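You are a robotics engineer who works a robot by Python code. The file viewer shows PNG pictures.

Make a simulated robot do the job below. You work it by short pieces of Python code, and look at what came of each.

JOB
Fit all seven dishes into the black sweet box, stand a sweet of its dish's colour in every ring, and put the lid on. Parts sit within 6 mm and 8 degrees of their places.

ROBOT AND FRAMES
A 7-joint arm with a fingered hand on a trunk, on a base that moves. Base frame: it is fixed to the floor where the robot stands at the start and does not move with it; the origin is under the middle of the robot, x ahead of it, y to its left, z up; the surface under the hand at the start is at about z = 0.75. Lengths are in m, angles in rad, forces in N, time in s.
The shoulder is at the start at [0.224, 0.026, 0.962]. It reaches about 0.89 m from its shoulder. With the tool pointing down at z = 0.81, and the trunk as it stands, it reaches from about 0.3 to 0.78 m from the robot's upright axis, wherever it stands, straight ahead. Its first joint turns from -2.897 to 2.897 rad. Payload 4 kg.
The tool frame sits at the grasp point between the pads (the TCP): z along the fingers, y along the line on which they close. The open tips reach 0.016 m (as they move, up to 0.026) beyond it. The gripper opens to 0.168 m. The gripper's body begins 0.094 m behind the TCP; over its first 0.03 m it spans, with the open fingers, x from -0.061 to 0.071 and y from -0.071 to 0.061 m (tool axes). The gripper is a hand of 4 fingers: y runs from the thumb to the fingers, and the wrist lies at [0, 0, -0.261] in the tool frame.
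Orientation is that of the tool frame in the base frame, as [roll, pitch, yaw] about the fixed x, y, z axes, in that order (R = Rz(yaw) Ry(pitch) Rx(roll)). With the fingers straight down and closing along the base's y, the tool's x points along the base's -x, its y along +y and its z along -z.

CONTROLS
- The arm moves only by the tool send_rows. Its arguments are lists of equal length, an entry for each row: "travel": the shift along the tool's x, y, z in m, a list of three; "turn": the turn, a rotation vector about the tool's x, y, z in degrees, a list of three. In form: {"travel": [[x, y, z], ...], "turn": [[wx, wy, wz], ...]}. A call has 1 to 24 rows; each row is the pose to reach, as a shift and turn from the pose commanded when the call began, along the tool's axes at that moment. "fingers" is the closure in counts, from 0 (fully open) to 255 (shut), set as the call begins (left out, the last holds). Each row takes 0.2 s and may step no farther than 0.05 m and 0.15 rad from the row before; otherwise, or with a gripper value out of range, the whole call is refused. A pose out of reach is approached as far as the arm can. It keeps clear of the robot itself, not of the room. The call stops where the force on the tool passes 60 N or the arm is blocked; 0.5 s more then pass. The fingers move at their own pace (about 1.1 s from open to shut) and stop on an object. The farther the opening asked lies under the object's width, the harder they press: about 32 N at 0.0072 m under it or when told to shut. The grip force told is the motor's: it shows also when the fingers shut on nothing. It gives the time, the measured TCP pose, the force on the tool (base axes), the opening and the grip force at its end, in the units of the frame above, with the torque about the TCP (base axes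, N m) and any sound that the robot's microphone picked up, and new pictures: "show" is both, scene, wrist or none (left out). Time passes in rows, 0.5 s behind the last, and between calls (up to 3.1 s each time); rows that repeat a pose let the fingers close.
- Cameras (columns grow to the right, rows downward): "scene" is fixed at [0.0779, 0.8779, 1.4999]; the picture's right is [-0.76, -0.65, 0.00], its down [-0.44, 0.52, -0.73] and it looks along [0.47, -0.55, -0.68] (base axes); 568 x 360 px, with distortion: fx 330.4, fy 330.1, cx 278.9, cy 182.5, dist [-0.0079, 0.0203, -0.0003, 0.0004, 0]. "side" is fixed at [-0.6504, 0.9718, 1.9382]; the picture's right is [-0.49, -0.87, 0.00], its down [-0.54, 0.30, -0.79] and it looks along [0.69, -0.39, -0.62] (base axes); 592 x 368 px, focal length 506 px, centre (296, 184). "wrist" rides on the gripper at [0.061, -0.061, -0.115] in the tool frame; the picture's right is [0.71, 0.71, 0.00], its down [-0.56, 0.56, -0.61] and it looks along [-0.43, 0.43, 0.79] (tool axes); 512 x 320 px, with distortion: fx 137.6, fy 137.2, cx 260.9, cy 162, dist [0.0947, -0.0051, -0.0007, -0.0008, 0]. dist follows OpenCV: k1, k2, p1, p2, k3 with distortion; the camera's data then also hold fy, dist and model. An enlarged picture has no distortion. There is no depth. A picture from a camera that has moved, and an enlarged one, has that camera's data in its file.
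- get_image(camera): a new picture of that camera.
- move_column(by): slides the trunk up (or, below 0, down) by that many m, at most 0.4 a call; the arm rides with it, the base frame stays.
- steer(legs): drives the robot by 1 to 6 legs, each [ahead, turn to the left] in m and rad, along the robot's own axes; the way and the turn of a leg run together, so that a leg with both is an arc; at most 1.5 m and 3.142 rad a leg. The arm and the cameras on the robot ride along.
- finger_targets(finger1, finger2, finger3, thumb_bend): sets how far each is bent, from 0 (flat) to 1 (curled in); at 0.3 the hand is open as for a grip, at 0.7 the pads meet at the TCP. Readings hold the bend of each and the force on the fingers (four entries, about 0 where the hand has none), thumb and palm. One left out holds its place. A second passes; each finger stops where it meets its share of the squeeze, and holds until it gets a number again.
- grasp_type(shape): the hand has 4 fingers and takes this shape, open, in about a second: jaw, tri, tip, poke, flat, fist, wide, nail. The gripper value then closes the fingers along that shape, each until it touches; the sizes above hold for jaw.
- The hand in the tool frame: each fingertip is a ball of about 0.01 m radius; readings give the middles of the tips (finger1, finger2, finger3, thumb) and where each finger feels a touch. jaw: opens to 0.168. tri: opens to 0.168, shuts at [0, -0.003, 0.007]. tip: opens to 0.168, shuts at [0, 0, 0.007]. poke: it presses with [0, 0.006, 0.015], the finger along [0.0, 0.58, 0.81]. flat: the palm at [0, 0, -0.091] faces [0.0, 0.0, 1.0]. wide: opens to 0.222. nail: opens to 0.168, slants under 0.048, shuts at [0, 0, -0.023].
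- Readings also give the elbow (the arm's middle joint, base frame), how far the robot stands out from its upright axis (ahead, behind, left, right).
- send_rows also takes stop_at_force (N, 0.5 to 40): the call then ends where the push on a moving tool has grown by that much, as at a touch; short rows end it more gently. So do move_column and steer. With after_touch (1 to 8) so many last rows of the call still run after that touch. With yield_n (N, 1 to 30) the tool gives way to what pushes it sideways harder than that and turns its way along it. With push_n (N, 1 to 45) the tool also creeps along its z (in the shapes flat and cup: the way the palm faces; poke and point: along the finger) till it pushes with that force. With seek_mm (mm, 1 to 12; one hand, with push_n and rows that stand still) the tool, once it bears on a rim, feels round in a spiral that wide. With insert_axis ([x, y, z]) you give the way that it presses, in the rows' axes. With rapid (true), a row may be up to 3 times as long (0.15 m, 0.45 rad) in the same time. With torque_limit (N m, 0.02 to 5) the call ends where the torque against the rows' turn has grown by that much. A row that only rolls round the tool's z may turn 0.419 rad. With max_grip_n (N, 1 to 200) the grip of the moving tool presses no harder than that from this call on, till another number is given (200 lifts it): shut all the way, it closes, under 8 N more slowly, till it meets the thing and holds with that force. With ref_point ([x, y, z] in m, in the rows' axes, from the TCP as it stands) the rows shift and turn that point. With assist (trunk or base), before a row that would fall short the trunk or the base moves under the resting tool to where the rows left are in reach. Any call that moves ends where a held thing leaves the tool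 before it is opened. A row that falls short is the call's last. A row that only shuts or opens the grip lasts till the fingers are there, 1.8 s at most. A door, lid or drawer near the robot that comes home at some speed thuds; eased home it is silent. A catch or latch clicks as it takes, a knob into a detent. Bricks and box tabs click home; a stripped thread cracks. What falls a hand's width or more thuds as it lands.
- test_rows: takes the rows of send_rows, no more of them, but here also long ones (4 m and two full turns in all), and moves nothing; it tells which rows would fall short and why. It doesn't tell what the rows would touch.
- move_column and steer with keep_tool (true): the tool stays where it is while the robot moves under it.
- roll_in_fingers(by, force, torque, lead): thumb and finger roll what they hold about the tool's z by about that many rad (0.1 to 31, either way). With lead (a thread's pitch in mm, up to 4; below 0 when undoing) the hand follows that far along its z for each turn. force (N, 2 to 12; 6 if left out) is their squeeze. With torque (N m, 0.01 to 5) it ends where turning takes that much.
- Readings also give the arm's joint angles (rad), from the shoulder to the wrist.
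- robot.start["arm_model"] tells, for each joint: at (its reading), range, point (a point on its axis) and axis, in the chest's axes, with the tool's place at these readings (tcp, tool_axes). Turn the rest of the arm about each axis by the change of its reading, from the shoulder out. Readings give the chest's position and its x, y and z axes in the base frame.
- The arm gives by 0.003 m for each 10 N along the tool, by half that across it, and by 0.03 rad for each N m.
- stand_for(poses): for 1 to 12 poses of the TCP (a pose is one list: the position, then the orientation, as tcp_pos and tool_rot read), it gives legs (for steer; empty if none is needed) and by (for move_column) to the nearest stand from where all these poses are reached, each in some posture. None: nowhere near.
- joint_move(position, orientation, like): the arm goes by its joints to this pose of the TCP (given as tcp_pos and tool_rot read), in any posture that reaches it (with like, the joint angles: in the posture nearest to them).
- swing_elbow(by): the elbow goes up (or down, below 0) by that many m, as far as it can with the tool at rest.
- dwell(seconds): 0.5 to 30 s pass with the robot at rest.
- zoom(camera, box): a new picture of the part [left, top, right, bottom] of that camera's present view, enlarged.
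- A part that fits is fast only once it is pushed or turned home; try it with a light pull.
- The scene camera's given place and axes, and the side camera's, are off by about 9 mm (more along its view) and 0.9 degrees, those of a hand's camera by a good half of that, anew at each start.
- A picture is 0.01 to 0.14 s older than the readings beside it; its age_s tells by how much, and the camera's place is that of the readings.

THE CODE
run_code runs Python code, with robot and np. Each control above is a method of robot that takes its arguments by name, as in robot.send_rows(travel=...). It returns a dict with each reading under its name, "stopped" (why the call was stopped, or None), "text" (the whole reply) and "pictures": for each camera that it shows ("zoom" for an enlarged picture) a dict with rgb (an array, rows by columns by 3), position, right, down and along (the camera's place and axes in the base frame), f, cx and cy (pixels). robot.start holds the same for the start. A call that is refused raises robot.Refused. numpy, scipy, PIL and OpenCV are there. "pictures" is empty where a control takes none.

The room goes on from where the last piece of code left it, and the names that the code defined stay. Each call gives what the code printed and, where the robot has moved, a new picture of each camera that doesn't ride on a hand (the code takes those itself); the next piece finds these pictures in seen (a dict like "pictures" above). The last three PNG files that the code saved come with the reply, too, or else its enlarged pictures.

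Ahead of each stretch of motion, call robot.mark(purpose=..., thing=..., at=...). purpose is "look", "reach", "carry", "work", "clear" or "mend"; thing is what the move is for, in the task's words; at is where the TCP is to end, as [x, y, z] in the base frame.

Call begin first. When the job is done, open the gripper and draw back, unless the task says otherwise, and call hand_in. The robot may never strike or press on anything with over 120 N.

Request:
begin()

```text
The code runs in /workdir/runs/start0.
clock: 0.0
tcp_pos: [0.4982, 0.037, 1.002]
tool_rot: [-3.14, 0.001, 3.141]
force: [0.9, 0.4, 0.9]
moment: [0.03, 0.01, -0.02]
gripper_width: 0.1681
gripper_force: 0.1
shape: jaw
bend: [0.3, 0.3, 0.3, 0.3]
finger forces: [0.0, 0.0, 0.0, 0.1, 0.1, 0.0]
fingertips: [[0.0931, 0.0006, 0.0068], [0.0001, 0.0931, 0.0058], [-0.0929, -0.0001, 0.0067], [0.0002, -0.0925, 0.0064]]
joint angles: [-0.155, 0.115, -0.173, 2.019, 0.0, 1.295, -1.531]
elbow: [0.2127, 0.0247, 1.3059]
trunk travel left (down, up): [-0.526, 0.064]
robot x, y, heading: [-0.004, -0.0003, 0.0]
stands out: [0.604, 0.255, 0.267, 0.267]
chest position: [0.0001, 0.0004, 1.0415]
chest axes: [[1.0, 0.0, 0.0], [0.0, 1.0, -0.0001], [0.0, 0.0001, 1.0]]
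at 0 s; pictures: scene, side
```

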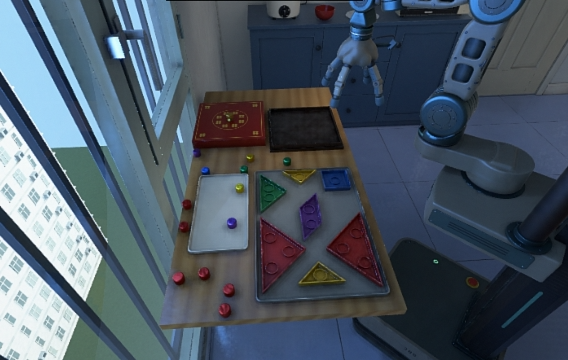

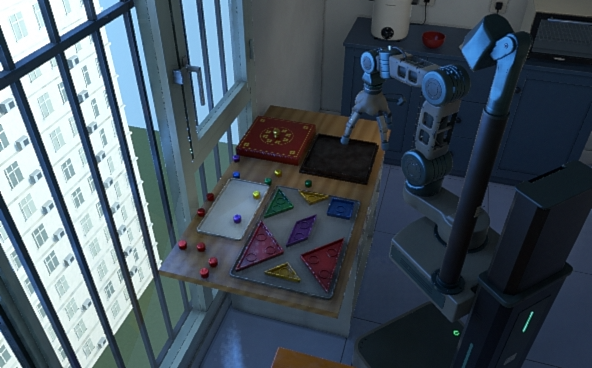

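```python
import pickle, json, os
from PIL import Image
print({k:(v if k!='pictures' else list(v.keys())) for k,v in robot.start.items()})
for k,v in robot.start['pictures'].items():
    print(k,{a:b for a,b in v.items() if a!='rgb'})
z1=robot.zoom(camera='scene',box=[240,150,400,310])
z2=robot.zoom(camera='scene',box=[180,85,360,185])
z3=robot.zoom(camera='scene',box=[150,140,310,330])
for z in (z1,z2,z3):
    p=z['pictures']['zoom'];print(p['rgb'].shape,{a:b for a,b in p.items() if a!='rgb'})
print(z1['text'])
```

```text
{'stopped': None, 'text': 'clock: 0.0\ntcp_pos: [0.4982, 0.037, 1.002]\ntool_rot: [-3.14, 0.001, 3.141]\nforce: [0.9, 0.4, 0.9]\nmoment: [0.03, 0.01, -0.02]\ngripper_width: 0.1681\ngripper_force: 0.1\nshape: jaw\nbend: [0.3, 0.3, 0.3, 0.3]\nfinger forces: [0.0, 0.0, 0.0, 0.1, 0.1, 0.0]\nfingertips: [[0.0931, 0.0006, 0.0068], [0.0001, 0.0931, 0.0058], [-0.0929, -0.0001, 0.0067], [0.0002, -0.0925, 0.0064]]\njoint angles: [-0.155, 0.115, -0.173, 2.019, 0.0, 1.295, -1.531]\nelbow: [0.2127, 0.0247, 1.3059]\ntrunk travel left (down, up): [-0.526, 0.064]\nrobot x, y, heading: [-0.004, -0.0003, 0.0]\nstands out: [0.604, 0.255, 0.267, 0.267]\nchest position: [0.0001, 0.0004, 1.0415]\nchest axes: [[1.0, 0.0, 0.0], [0.0, 1.0, -0.0001], [0.0, 0.0001, 1.0]]', 'clock': 0.0, 'tcp_pos': [0.4982, 0.037, 1.002], 'tool_rot': [-3.14, 0.001, 3.141], 'force': [0.9, 0.4, 0.9], 'moment': [0.03, 0.01, -0.02], 'gripper_width': 0.1681, 'gripper_force': 0.1, 'shape': 'jaw', 'bend': [0.3, 0.3, 0.3, 0.3], 'finger forces': [0.0, 0.0, 0.0, 0.1, 0.1, 0.0], 'fingertips': [[0.0931, 0.0006, 0.0068], [0.0001, 0.0931, 0.0058], [-0.0929, -0.0001, 0.0067], [0.0002, -0.0925, 0.0064]], 'joint angles': [-0.155, 0.115, -0.173, 2.019, 0.0, 1.295, -1.531], 'elbow': [0.2127, 0.0247, 1.3059], 'trunk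 travel left (down, up)': [-0.526, 0.064], 'robot x, y, heading': [-0.004, -0.0003, 0.0], 'stands out': [0.604, 0.255, 0.267, 0.267], 'chest position': [0.0001, 0.0004, 1.0415], 'chest axes': [[1.0, 0.0, 0.0], [0.0, 1.0, -0.0001], [0.0, 0.0001, 1.0]], 'pictures': ['scene', 'wrist', 'side'], 'arm_model': {'at': [-0.15499, 0.11449, -0.17366, 2.02004, 0.0, 1.29521, -1.5303], 'range': [[-2.86234, 2.86234], [-2.35619, 2.35619], [-1.46608, 2.05949], [0.03491, 2.56563], [-1.46608, 1.46608], [-2.00713, 2.00713], [-3.00197, 3.00197]], 'point': [[0.06, -0.0001, -0.1597], [0.224, 0.0255, -0.0797], [0.224, 0.0255, 0.0001], [0.2141, 0.0251, 0.2646], [0.4272, 0.0337, 0.2416], [0.4992, 0.0367, 0.2212], [0.4992, 0.0367, 0.1512]], 'axis': [[0.0, 0.0001, -1.0], [0.0, 0.0001, -1.0], [-0.0404, 0.9992, 0.0001], [-0.0404, 0.9992, 0.0001], [-0.272, -0.0109, -0.9622], [-0.0405, 0.9992, 0.0001], [0.0, 0.0001, -1.0]], 'slides': [False, False, False, False, False, False, False], 'tcp': [0.4992, 0.0367, -0.0395], 'tool_axes': [[-1.0, 0.0, 0.0], [0.0, 1.0, 0.0001], [0.0, 0.0001, -1.0]]}}
scene {'position': array([0.0779, 0.8779, 1.4999]), 'right': array([-0.7598, -0.6501,  0.    ]), 'down': array([-0.4448,  0.5199, -0.7293]), 'along': array([ 0.4741, -0.5542, -0.6842]), 'f': 330.4, 'cx': 278.9, 'cy': 182.5, 'fy': 330.1, 'dist': array([-0.0079,  0.0203, -0.0003,  0.0004,  0.    ]), 'model': 'radial', 'age_s': 0.104}
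wrist {'position': array([ 0.437 , -0.0236,  1.1184]), 'right': array([-7.080e-01,  7.062e-01,  4.000e-04]), 'down': array([0.5573, 0.5583, 0.6146]), 'along': array([ 0.4339,  0.4354, -0.7888]), 'f': 137.6, 'cx': 260.9, 'cy': 162.0, 'fy': 137.2, 'dist': array([ 0.0947, -0.0051, -0.0007, -0.0008,  0.    ]), 'model': 'radial', 'age_s': 0.112}
side {'position': array([-0.6504,  0.9718,  1.9382]), 'right': array([-0.4903, -0.8715,  0.    ]), 'down': array([-0.5371,  0.3022, -0.7876]), 'along': array([ 0.6864, -0.3862, -0.6162]), 'f': 505.5, 'cx': 296.0, 'cy': 184.0, 'age_s': 0.106}
(357, 568, 3) {'position': array([0.0779, 0.8779, 1.4999]), 'right': array([-0.7598, -0.6501,  0.    ]), 'down': array([-0.4448,  0.5199, -0.7293]), 'along': array([ 0.4741, -0.5542, -0.6842]), 'f': 736.6, 'cx': 192.3, 'cy': 72.4, 'age_s': 0.104}
(357, 568, 3) {'position': array([0.0779, 0.8779, 1.4999]), 'right': array([-0.7598, -0.6501,  0.    ]), 'down': array([-0.4448,  0.5199, -0.7293]), 'along': array([ 0.4741, -0.5542, -0.6842]), 'f': 1042.0, 'cx': 312.1, 'cy': 328.6, 'age_s': 0.104}
(357, 568, 3) {'position': array([0.0779, 0.8779, 1.4999]), 'right': array([-0.7598, -0.6501,  0.    ]), 'down': array([-0.4448,  0.5199, -0.7293]), 'along': array([ 0.4741, -0.5542, -0.6842]), 'f': 620.3, 'cx': 375.9, 'cy': 79.8, 'age_s': 0.104}
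2.23 times; it has an f, cx and cy of its own
at 0 s; pictures: 002_zoom.png, 003_zoom.png, 004_zoom.png
```

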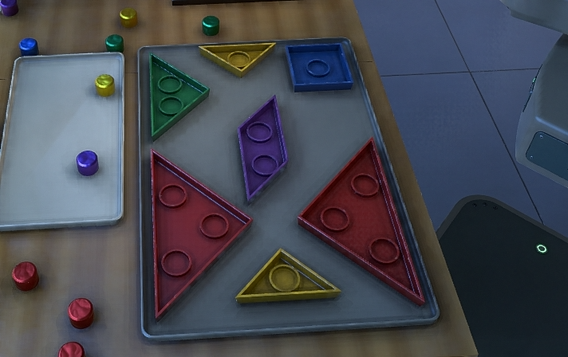

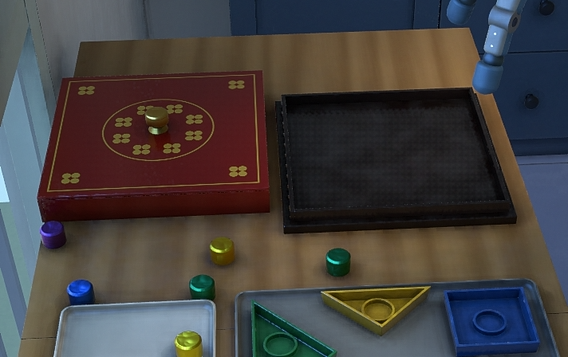

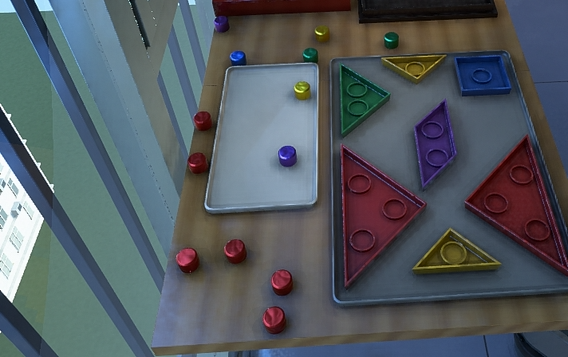

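```python
import cv2
def save(p,name,scale=1):
    im=p['rgb'] if isinstance(p,dict) else p
    if scale!=1: im=cv2.resize(im,None,fx=scale,fy=scale,interpolation=cv2.INTER_CUBIC)
    Image.fromarray(im).save(name)
w=robot.get_image(camera='wrist')['pictures']['wrist']
save(w,'w0.png',2)
z=robot.zoom(camera='side',box=[220,110,400,220])['pictures']['zoom']
save(z,'a.png',2)
z=robot.zoom(camera='side',box=[160,170,380,310])['pictures']['zoom']
save(z,'b.png',2)
print(os.getcwd(),os.listdir('.'))
```

```text
/workdir/runs/start0 ['now.json', '.link', '.new', 'a.png', '.mark', '.shown', 'printed.txt', 'w0.png', 'pics', 'b.png']
at 0 s; pictures: w0.png, a.png, b.png
```

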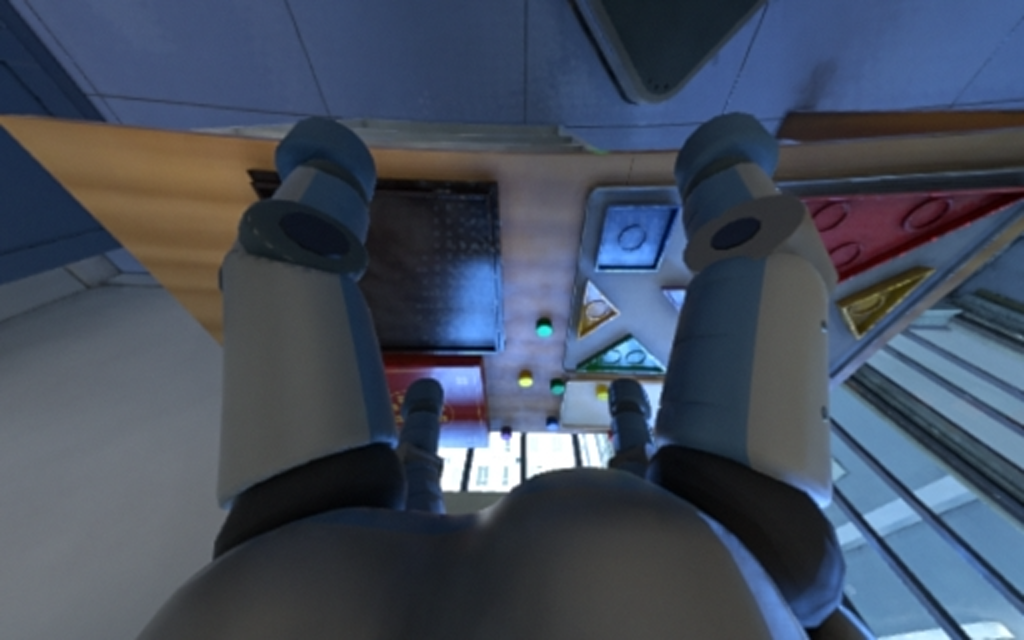

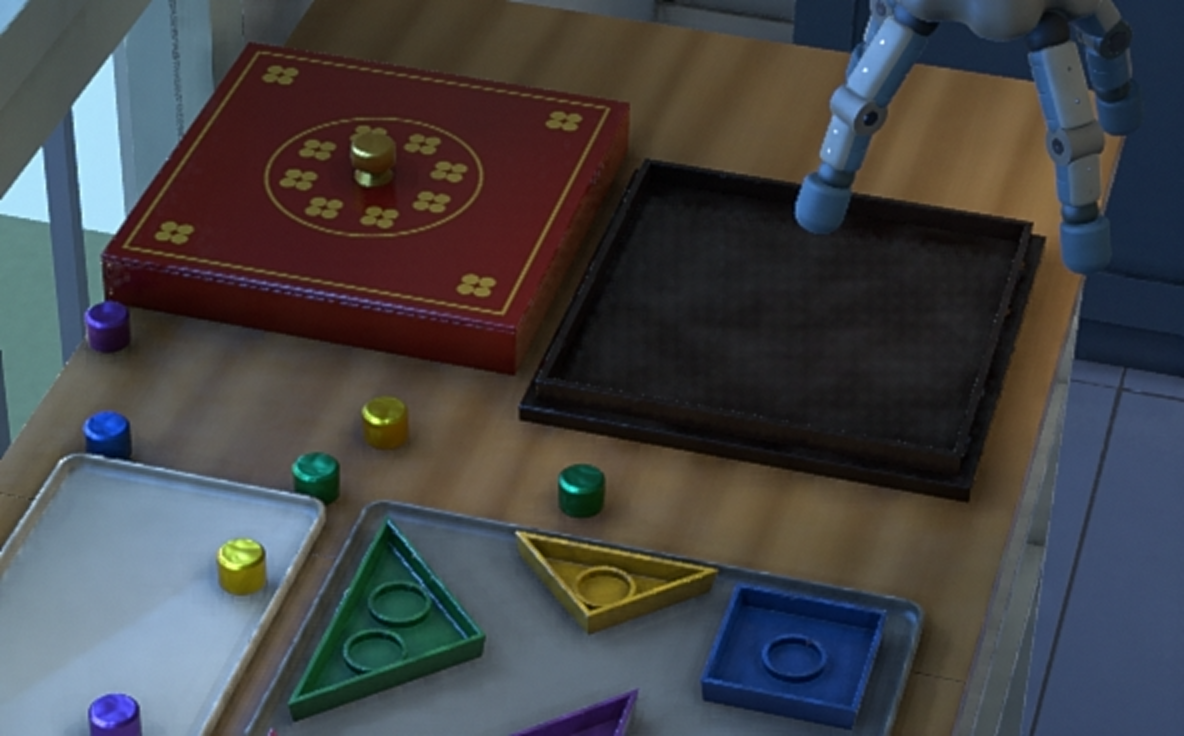

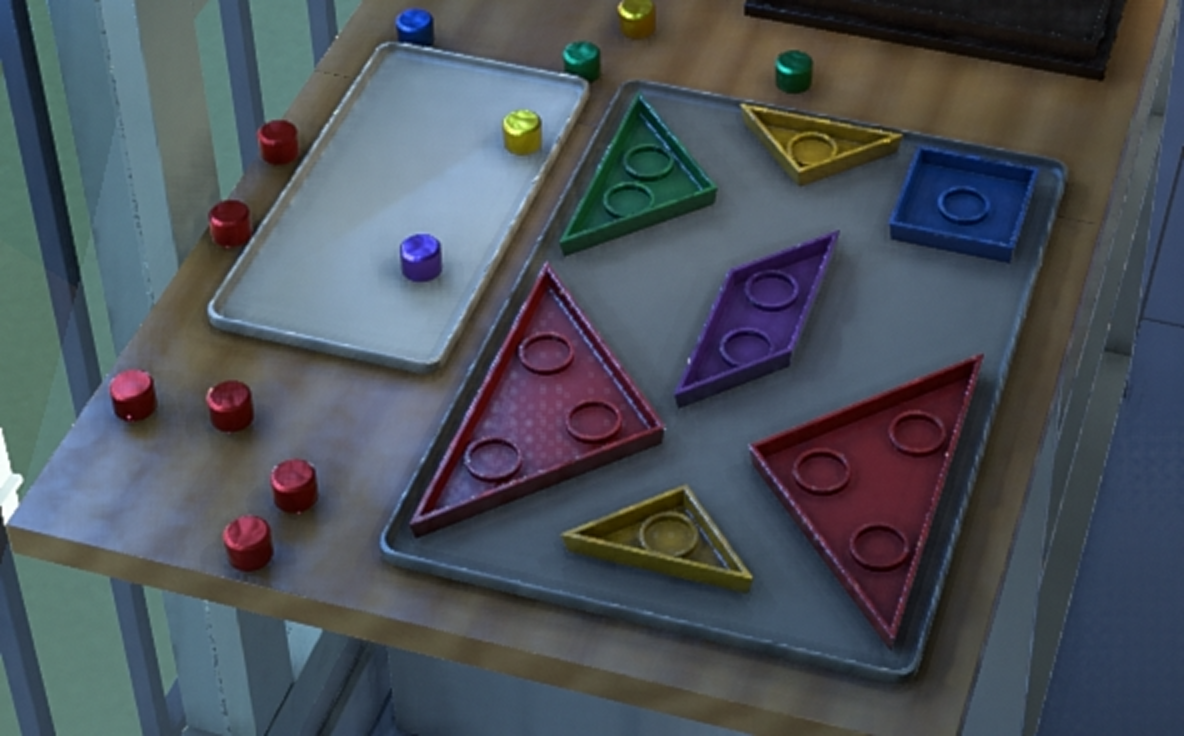

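```python
def mosaic(cam,box,S=6):
    base=robot.start['pictures'][cam]
    H,W=base['rgb'].shape[:2]
    tw,th=W/S,H/S
    l,t,r,b=box
    f=base['f']*S
    cx=(base['cx']-l)*S; cy=(base['cy']-t)*S
    Wm,Hm=int((r-l)*S),int((b-t)*S)
    acc=np.zeros((Hm,Wm,3),np.float32);wt=np.zeros((Hm,Wm),np.float32)
    nx=max(1,int(np.ceil((r-l-6)/(tw-6))));ny=max(1,int(np.ceil((b-t-6)/(th-6))))
    for y0 in np.linspace(t,b-th,ny):
        for x0 in np.linspace(l,r-tw,nx):
            x0=max(0,min(W-tw,x0));y0=max(0,min(H-th,y0))
            p=robot.zoom(camera=cam,box=[int(x0),int(y0),int(x0)+int(round(tw)),int(y0)+int(round(th))])['pictures']['zoom']
            s=f/p['f']
            M=np.array([[s,0,cx-s*p['cx']],[0,s,cy-s*p['cy']]])
            h,w_=p['rgb'].shape[:2]
            yy,xx=np.mgrid[:h,:w_]
            m=np.minimum(np.minimum(xx,w_-1-xx),np.minimum(yy,h-1-yy)).clip(0,12).astype(np.float32)+1e-3
            mm=cv2.warpAffine(m,M,(Wm,Hm))
            acc+=cv2.warpAffine(p['rgb'].astype(np.float32),M,(Wm,Hm),flags=cv2.INTER_CUBIC,borderMode=cv2.BORDER_REPLICATE)*mm[...,None];wt+=mm
    im=(acc/np.maximum(wt,1e-6)[...,None]).clip(0,255).astype(np.uint8)
    return dict(rgb=im,f=f,cx=cx,cy=cy,position=p['position'],right=p['right'],down=p['down'],along=p['along'],cam=cam)
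import time
t0=time.time()
MS=mosaic('scene',[150,80,420,335])
MD=mosaic('side',[155,100,395,320])
print(time.time()-t0,MS['rgb'].shape,MD['rgb'].shape)
def gam(im,g=0.7): return (255*(im/255.)**g).astype(np.uint8)
save(gam(MS['rgb']),'ms.png');save(gam(MD['rgb']),'md.png')
pickle.dump((MS,MD),open('m0.pkl','wb'))
```

```text
21.043753147125244 (1530, 1620, 3) (1320, 1440, 3)
at 0 s; pictures: ms.png, md.png
```

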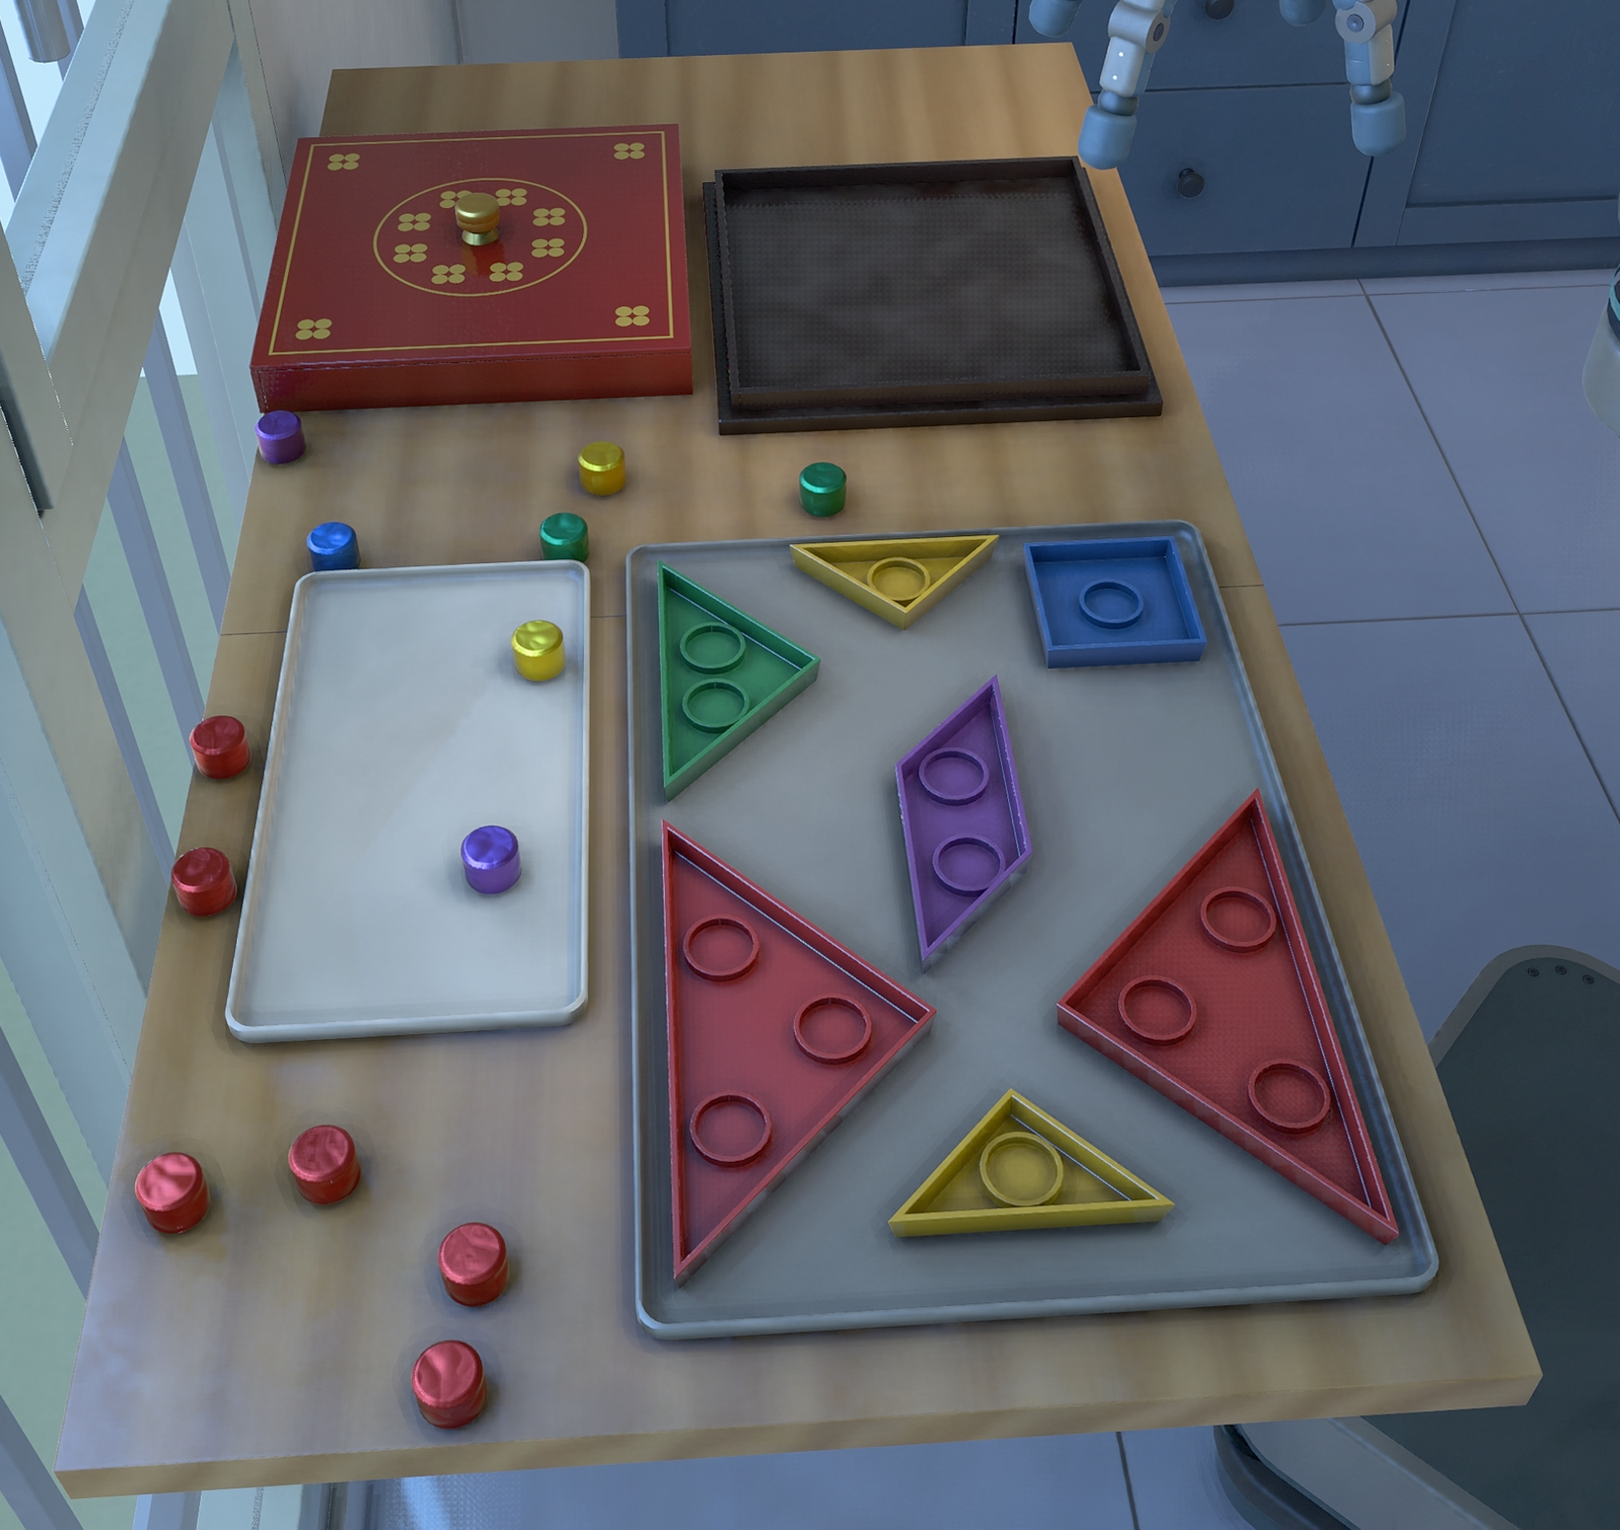

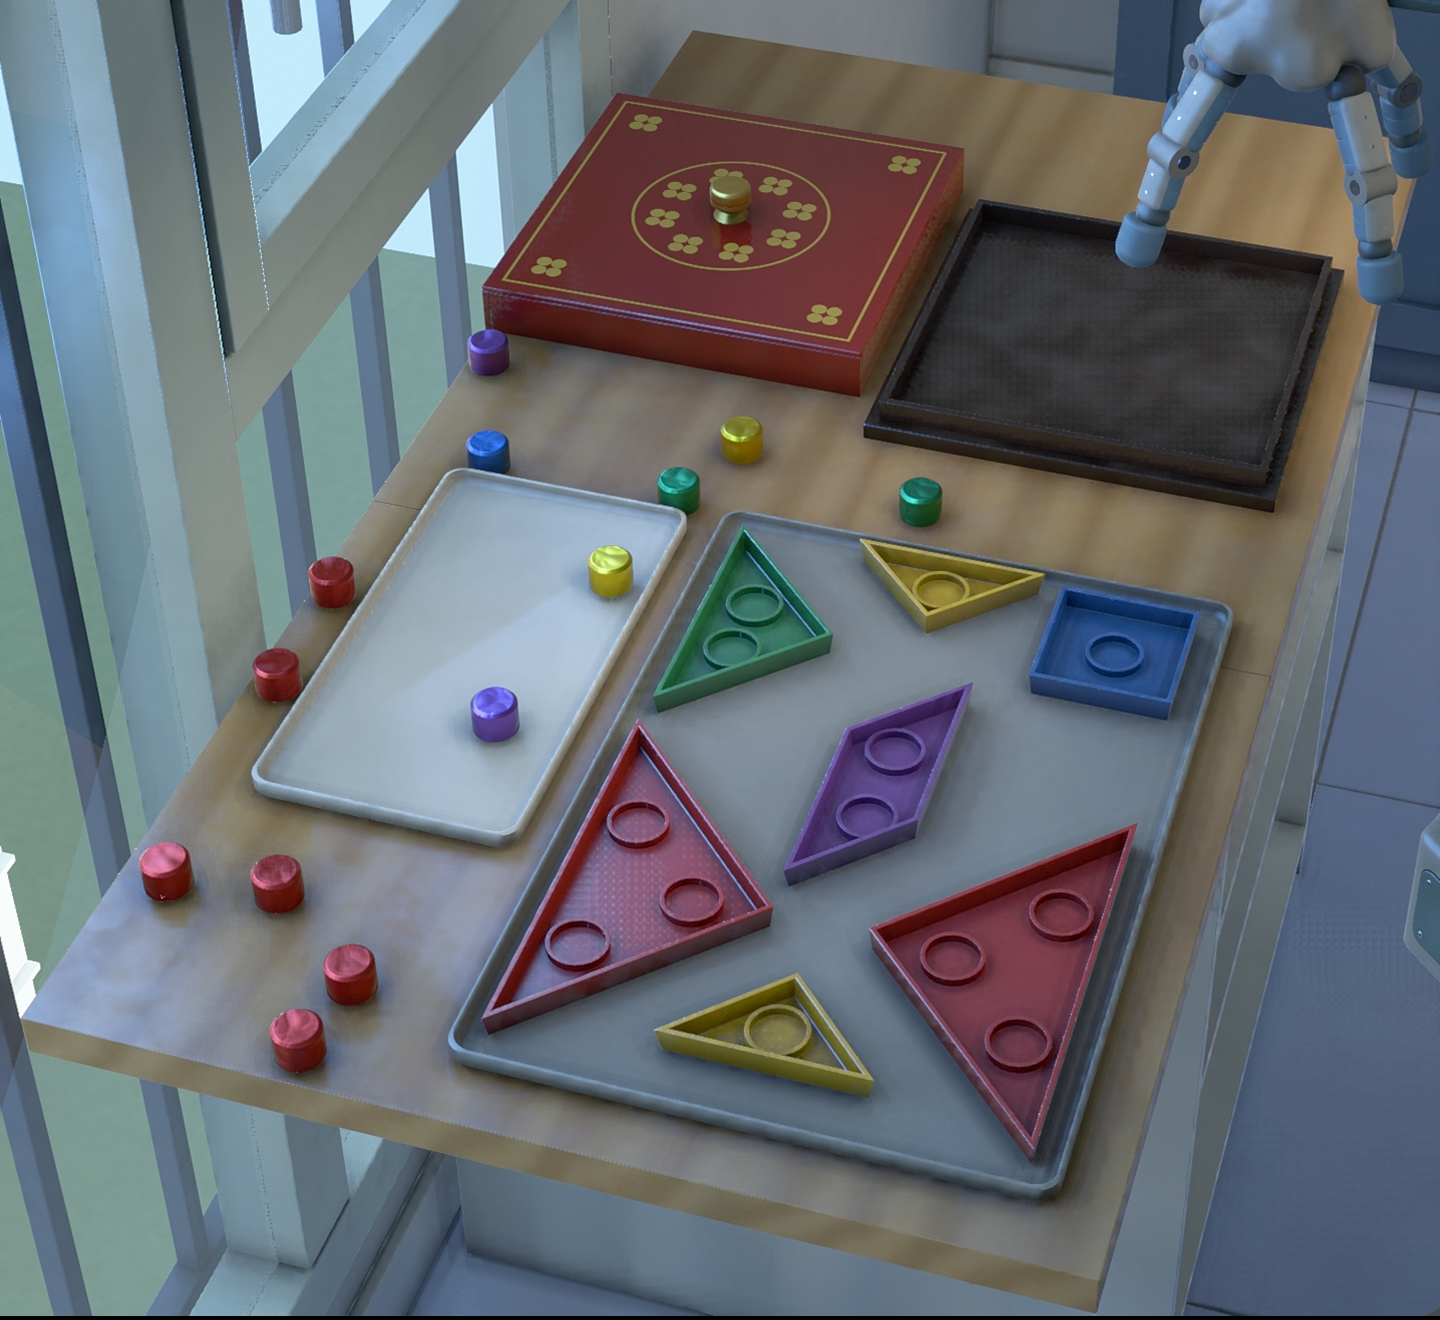

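```python
MW=mosaic('wrist',[115,45,512,235],S=5)
save(gam(MW['rgb']),'mw.png'); print(MW['rgb'].shape,{a:b for a,b in MW.items() if a!='rgb'})
HS=mosaic('scene',[305,0,400,115]);save(gam(HS['rgb']),'hs.png',2)
HD=mosaic('side',[320,60,420,160]);save(gam(HD['rgb']),'hd.png',2)
```

```text
(950, 1985, 3) {'f': 688.0, 'cx': 729.4999999999999, 'cy': 585.0, 'position': array([ 0.437 , -0.0236,  1.1184]), 'right': array([-7.080e-01,  7.062e-01,  4.000e-04]), 'down': array([0.5573, 0.5583, 0.6146]), 'along': array([ 0.4339,  0.4354, -0.7888]), 'cam': 'wrist'}
at 0 s; pictures: mw.png, hs.png, hd.png
```

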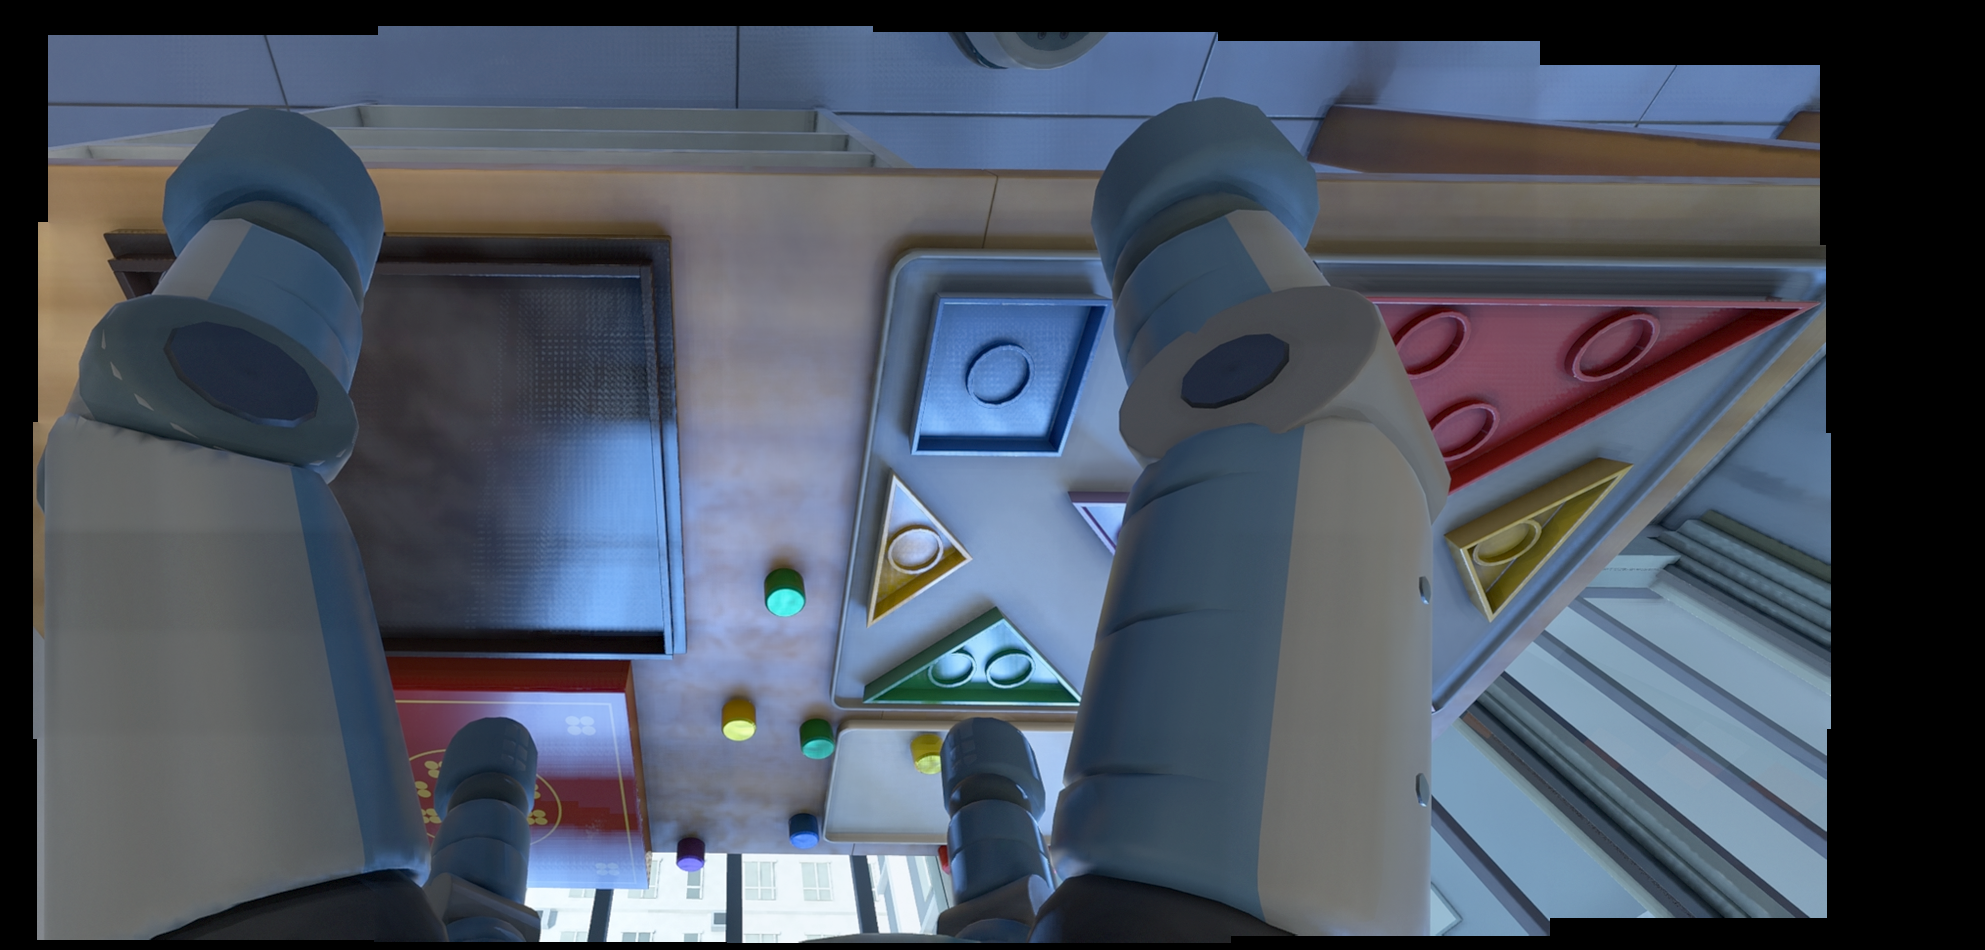

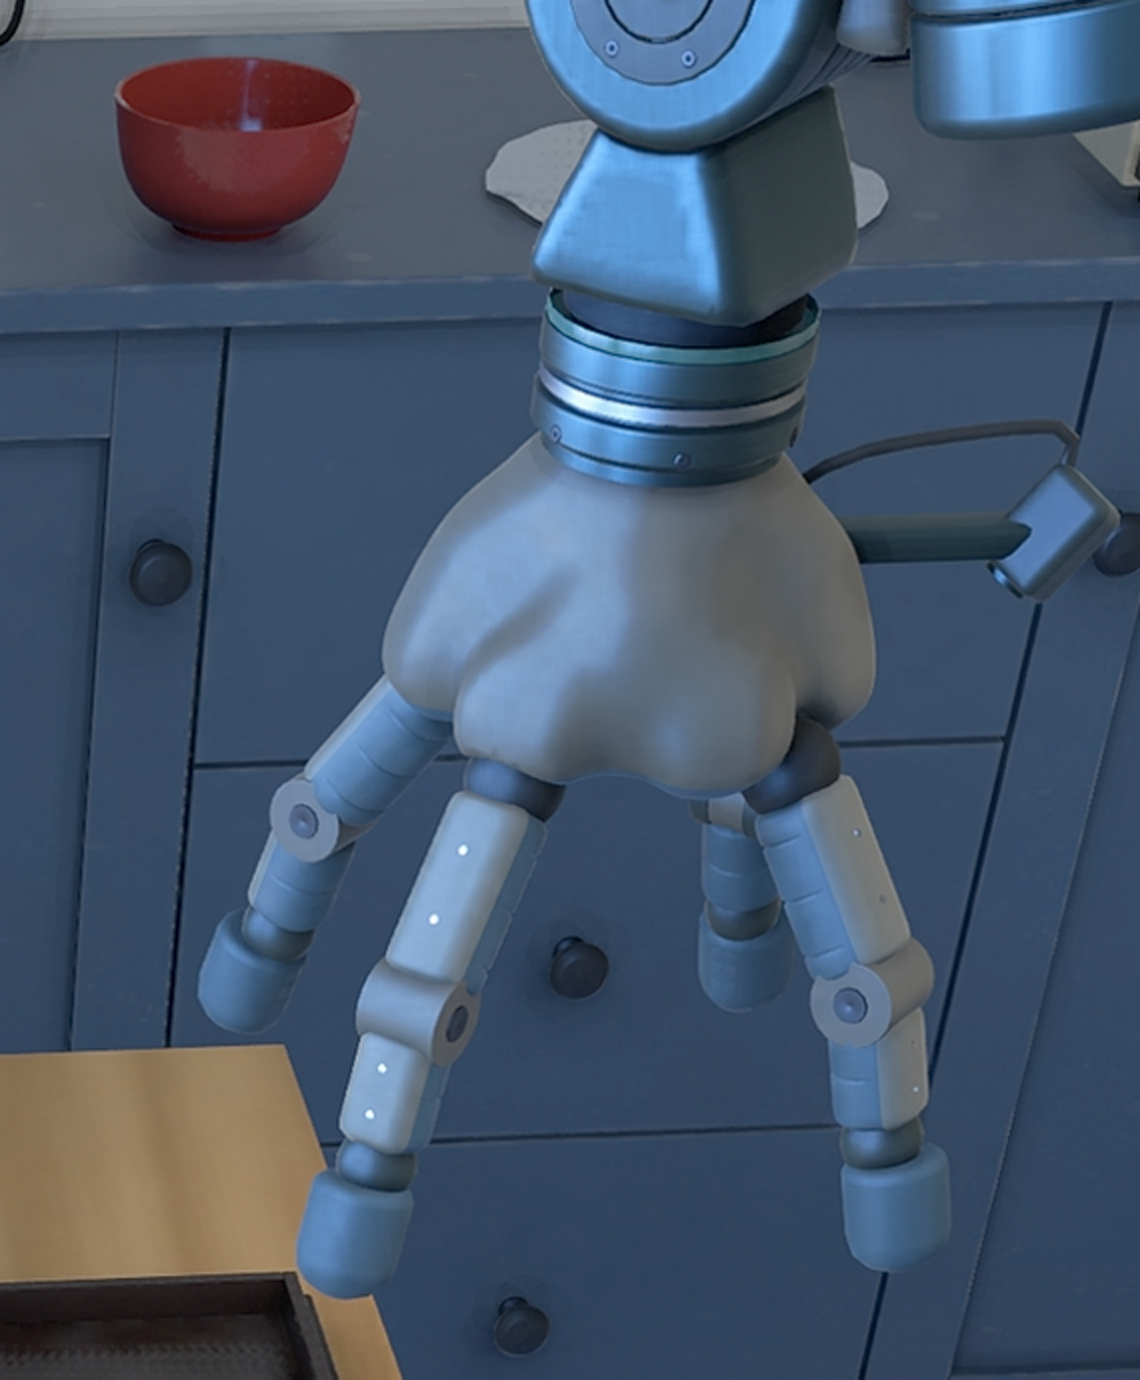

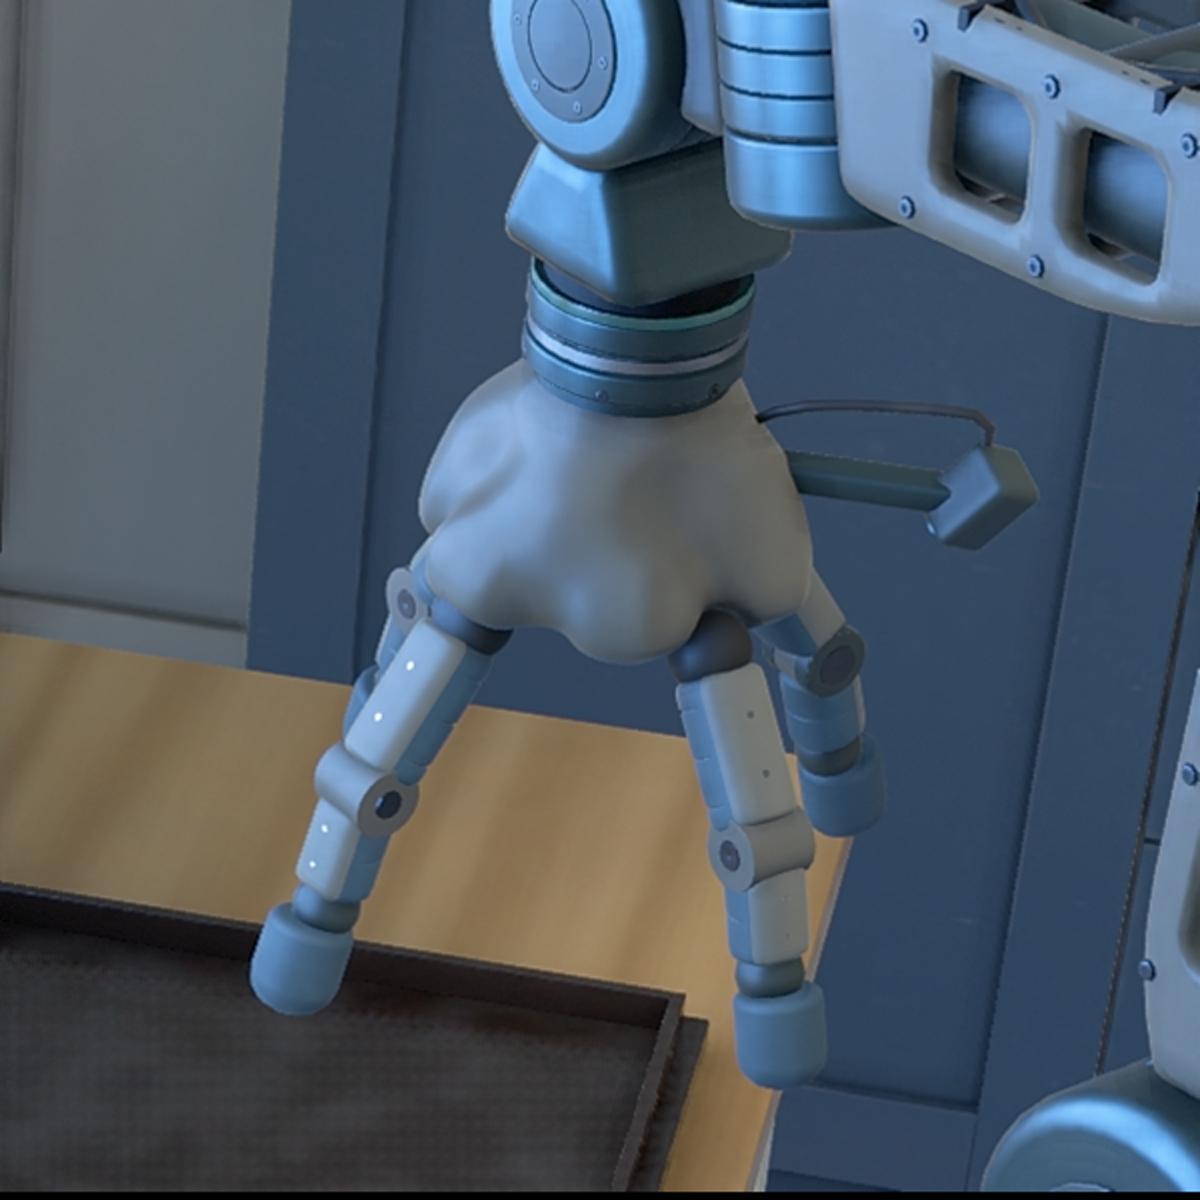

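```python
from scipy.spatial.transform import Rotation as Rot
from scipy.optimize import least_squares
np.set_printoptions(precision=4,suppress=True,linewidth=160)
def camR(c):
    R=np.array([c['right'],c['down'],c['along']]).T
    u,s,vt=np.linalg.svd(R);return u@vt
def proj0(c,P,R=None,pos=None):
    R=camR(c) if R is None else R; pos=c['position'] if pos is None else pos
    q=(np.asarray(P)-pos)@R
    return np.stack([c['f']*q[...,0]/q[...,2]+c['cx'],c['f']*q[...,1]/q[...,2]+c['cy']],-1)
def tcpR(r): return Rot.from_euler('xyz',r['tool_rot']).as_matrix()
picks={
'RA0':[(663,820),(638,720),None],'RA1':[(937,1011),(772,908),None],'RA2':[(677,1273),(481,1020),None],
'RB0':[(1258,788),(1137,823),None],'RB1':[(1057,1004),(870,930),None],'RB2':[(1398,1232),(1033,1148),(1821,303)],
'YA0':[(789,545),(860,539),(868,627)],'YA1':[(905,614),(927,617),(971,559)],'YA2':[(999,535),(1045,574),(892,472)],
'YB0':[(889,1221),(654,1030),(1491,621)],'YB1':[(1011,1089),(798,974),(1447,537)],'YB2':[(1175,1205),(873,1079),(1633,464)],
'G0':[(658,561),(744,528),(864,702)],'G1':[(820,659),(832,635),(997,617)],'G2':[(666,788),(654,698),None],
'B0':[(1024,543),(1062,588),(912,454)],'B1':[(1174,537),(1199,612),(938,298)],'B2':[(1205,644),(1169,702),(1108,300)],'B3':[(1047,651),(1031,676),(1060,455)],
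'P0':[(996,675),(972,683),(1068,492)],'P1':[(1032,851),(916,821),None],'P2':[(923,959),(785,873),None],'P3':[(896,765),(846,729),None],
'X0':[(715,170),(978,200),None],'X1':[(1078,156),(1331,257),(108,260)],'X2':[(1150,371),(1272,470),(651,264)],'X3':[(733,388),(879,402),(672,657)],
'L0':[(298,138),(617,93),None],'L1':[(679,124),(964,149),None],'L2':[(691,348),(861,353),(625,693)],'L3':[(251,365),(483,288),(645,888)],
'T0':[(332,69),(693,31),None],'T2':[(1542,1374),(1103,1281),None],'T3':[(55,1470),(22,1019),None],
}
cams=[MS,MD,MW]
def ray(c,uv,R=None):
    R=camR(c) if R is None else R
    d=R@np.array([(uv[0]-c['cx'])/c['f'],(uv[1]-c['cy'])/c['f'],1]);return d/np.linalg.norm(d)
def onz(c,uv,z,R=None,pos=None):
    pos=c['position'] if pos is None else pos
    d=ray(c,uv,R);return pos+d*(z-pos[2])/d[2]
names=list(picks)
R0=tcpR(robot.start);p0=np.array(robot.start['tcp_pos'])
tips=np.array(robot.start['fingertips'])@R0.T+p0
print(tips)
for c in (HS,HD): print(proj0(c,tips)*2)
print(proj0(MW,tips))
X0=np.array([onz(MS,picks[n][0],0.77) for n in names])
def res(x):
    r=[]
    X=x[18:].reshape(-1,3)
    for k,c in enumerate(cams):
        R=Rot.from_rotvec(x[6*k:6*k+3]).as_matrix()@camR(c);pos=c['position']+x[6*k+3:6*k+6]
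        for i,n in enumerate(names):
            if picks[n][k] is not None: r+=list((proj0(c,X[i],R,pos)-picks[n][k])/1.0)
        s=[1,1,.55][k]
        r+=list(x[6*k:6*k+3]/(0.009*s))+list(x[6*k+3:6*k+6]/(0.006*s))
    zs=np.array([X[i,2] for i,n in enumerate(names) if n[0] in 'RYGBP'])
    r+=list((zs-zs.mean())/0.0005)
    return np.array(r)
s=least_squares(res,np.r_[np.zeros(18),X0.ravel()])
print(s.x[:18].reshape(3,6),np.sqrt(np.mean(s.fun**2)))
PT=dict(zip(names,s.x[18:].reshape(-1,3)))
for g in ['RA','RB','YA','YB','G','B','P','X','L','T']:
    P=np.array([PT[n] for n in names if n[:-1]==g]);print(g,P.round(4).tolist());d=np.roll(P,-1,0)-P
    print('   ',np.linalg.norm(d,axis=1)*1000,np.degrees(np.arctan2(d[:,1],d[:,0])))
```

```text
[[ 0.4051  0.0376  0.9951]
 [ 0.4982  0.1301  0.9961]
 [ 0.5911  0.0368  0.9954]
 [ 0.498  -0.0555  0.9957]]
[[ 908.1283 1310.8702]
 [ 376.8789 1328.4947]
 [ 276.341  1071.1826]
 [ 761.2643 1052.7981]]
[[ 791.6337 1100.7678]
 [ 322.1487 1025.4784]
 [ 408.7689  789.035 ]
 [ 853.4264  852.8118]]
[[1140.6288  214.0051]
 [ 965.6113  746.8506]
 [ 489.0474  744.204 ]
 [ 315.712   212.1347]]
[[ 0.0123  0.0009 -0.0017 -0.0081  0.0005 -0.0001]
 [ 0.0006  0.0029  0.0006 -0.0028 -0.0037 -0.0061]
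 [-0.0042 -0.006  -0.0091  0.0033  0.001   0.0019]] 1.1715850283192706
RA [[0.5156, 0.4455, 0.7723], [0.349, 0.4486, 0.7723], [0.3526, 0.6139, 0.7723]]
    [166.6139 165.3633 234.4313] [178.9169  88.7639 -45.9432]
RB [[0.3082, 0.2447, 0.7723], [0.3107, 0.4113, 0.7721], [0.144, 0.4152, 0.7735]]
    [166.6475 166.7253 236.6645] [ 89.1317 178.6759 -46.0839]
YA [[0.5957, 0.2562, 0.7729], [0.5143, 0.2574, 0.7723], [0.5128, 0.1746, 0.7724]]
    [ 81.3672  82.7533 116.2471] [179.1412 -91.0494  44.5289]
YB [[0.3022, 0.5421, 0.7732], [0.3027, 0.4573, 0.7694], [0.2191, 0.4618, 0.7732]]
    [ 84.8498  83.7786 115.5638] [-89.6665 176.9602  44.0323]
G [[0.6424, 0.3118, 0.7725], [0.5285, 0.3122, 0.7715], [0.5283, 0.4294, 0.7723]]
    [113.8332 117.1698 163.819 ] [179.8118  90.137  -45.849 ]
B [[0.4977, 0.1726, 0.7728], [0.4388, 0.114, 0.7724], [0.3817, 0.174, 0.7718], [0.4401, 0.2319, 0.7723]]
    [83.0179 82.7869 82.2276 82.6129] [-135.1499  133.6148   44.7388  -45.839 ]
P [[0.4507, 0.2619, 0.771], [0.369, 0.3483, 0.7724], [0.3702, 0.43, 0.772], [0.4518, 0.346, 0.7723]]
    [118.9321  81.786  117.1111  84.1534] [133.396   89.1625 -45.8672 -90.7061]
X [[0.8776, 0.0006, 0.7812], [0.6977, -0.174, 0.7806], [0.5229, 0.0045, 0.7818], [0.7048, 0.1787, 0.7807]]
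    [250.6473 249.8249 251.803  248.0903] [-135.85    134.4079   43.7565  -45.8553]
L [[1.1202, 0.1639, 0.7893], [0.9271, -0.0175, 0.7907], [0.7442, 0.1716, 0.7905], [0.9365, 0.3529, 0.7887]]
    [264.9635 263.0659 264.3193 263.5284] [-136.7937  134.0599   43.3042  -45.801 ]
T [[1.2326, 0.0451, 0.7536], [0.0755, 0.4179, 0.7495], [0.4847, 0.8163, 0.754]]
    [1215.6929  571.1814 1074.3393] [162.1408  44.2363 -45.8823]
at 0 s; pictures: none, as the robot has not moved
```

```python
def crop(M,box,s,g=0.7):
    l,t,r,b=box;return cv2.resize(gam(M['rgb'][t:b,l:r],g),None,fx=s,fy=s,interpolation=cv2.INTER_CUBIC)
save(crop(MS,[870,1060,1200,1260],4),'a.png')
save(np.vstack([crop(MS,[680,130,1180,450],3,0.45),crop(MD,[850,190,1350,520],3,0.45)]),'b.png')
save(np.hstack([crop(MS,[420,170,540,270],6),crop(MS,[410,1210,530,1310],6)]),'c.png')
```

```text
at 0 s; pictures: a.png, b.png, c.png
```

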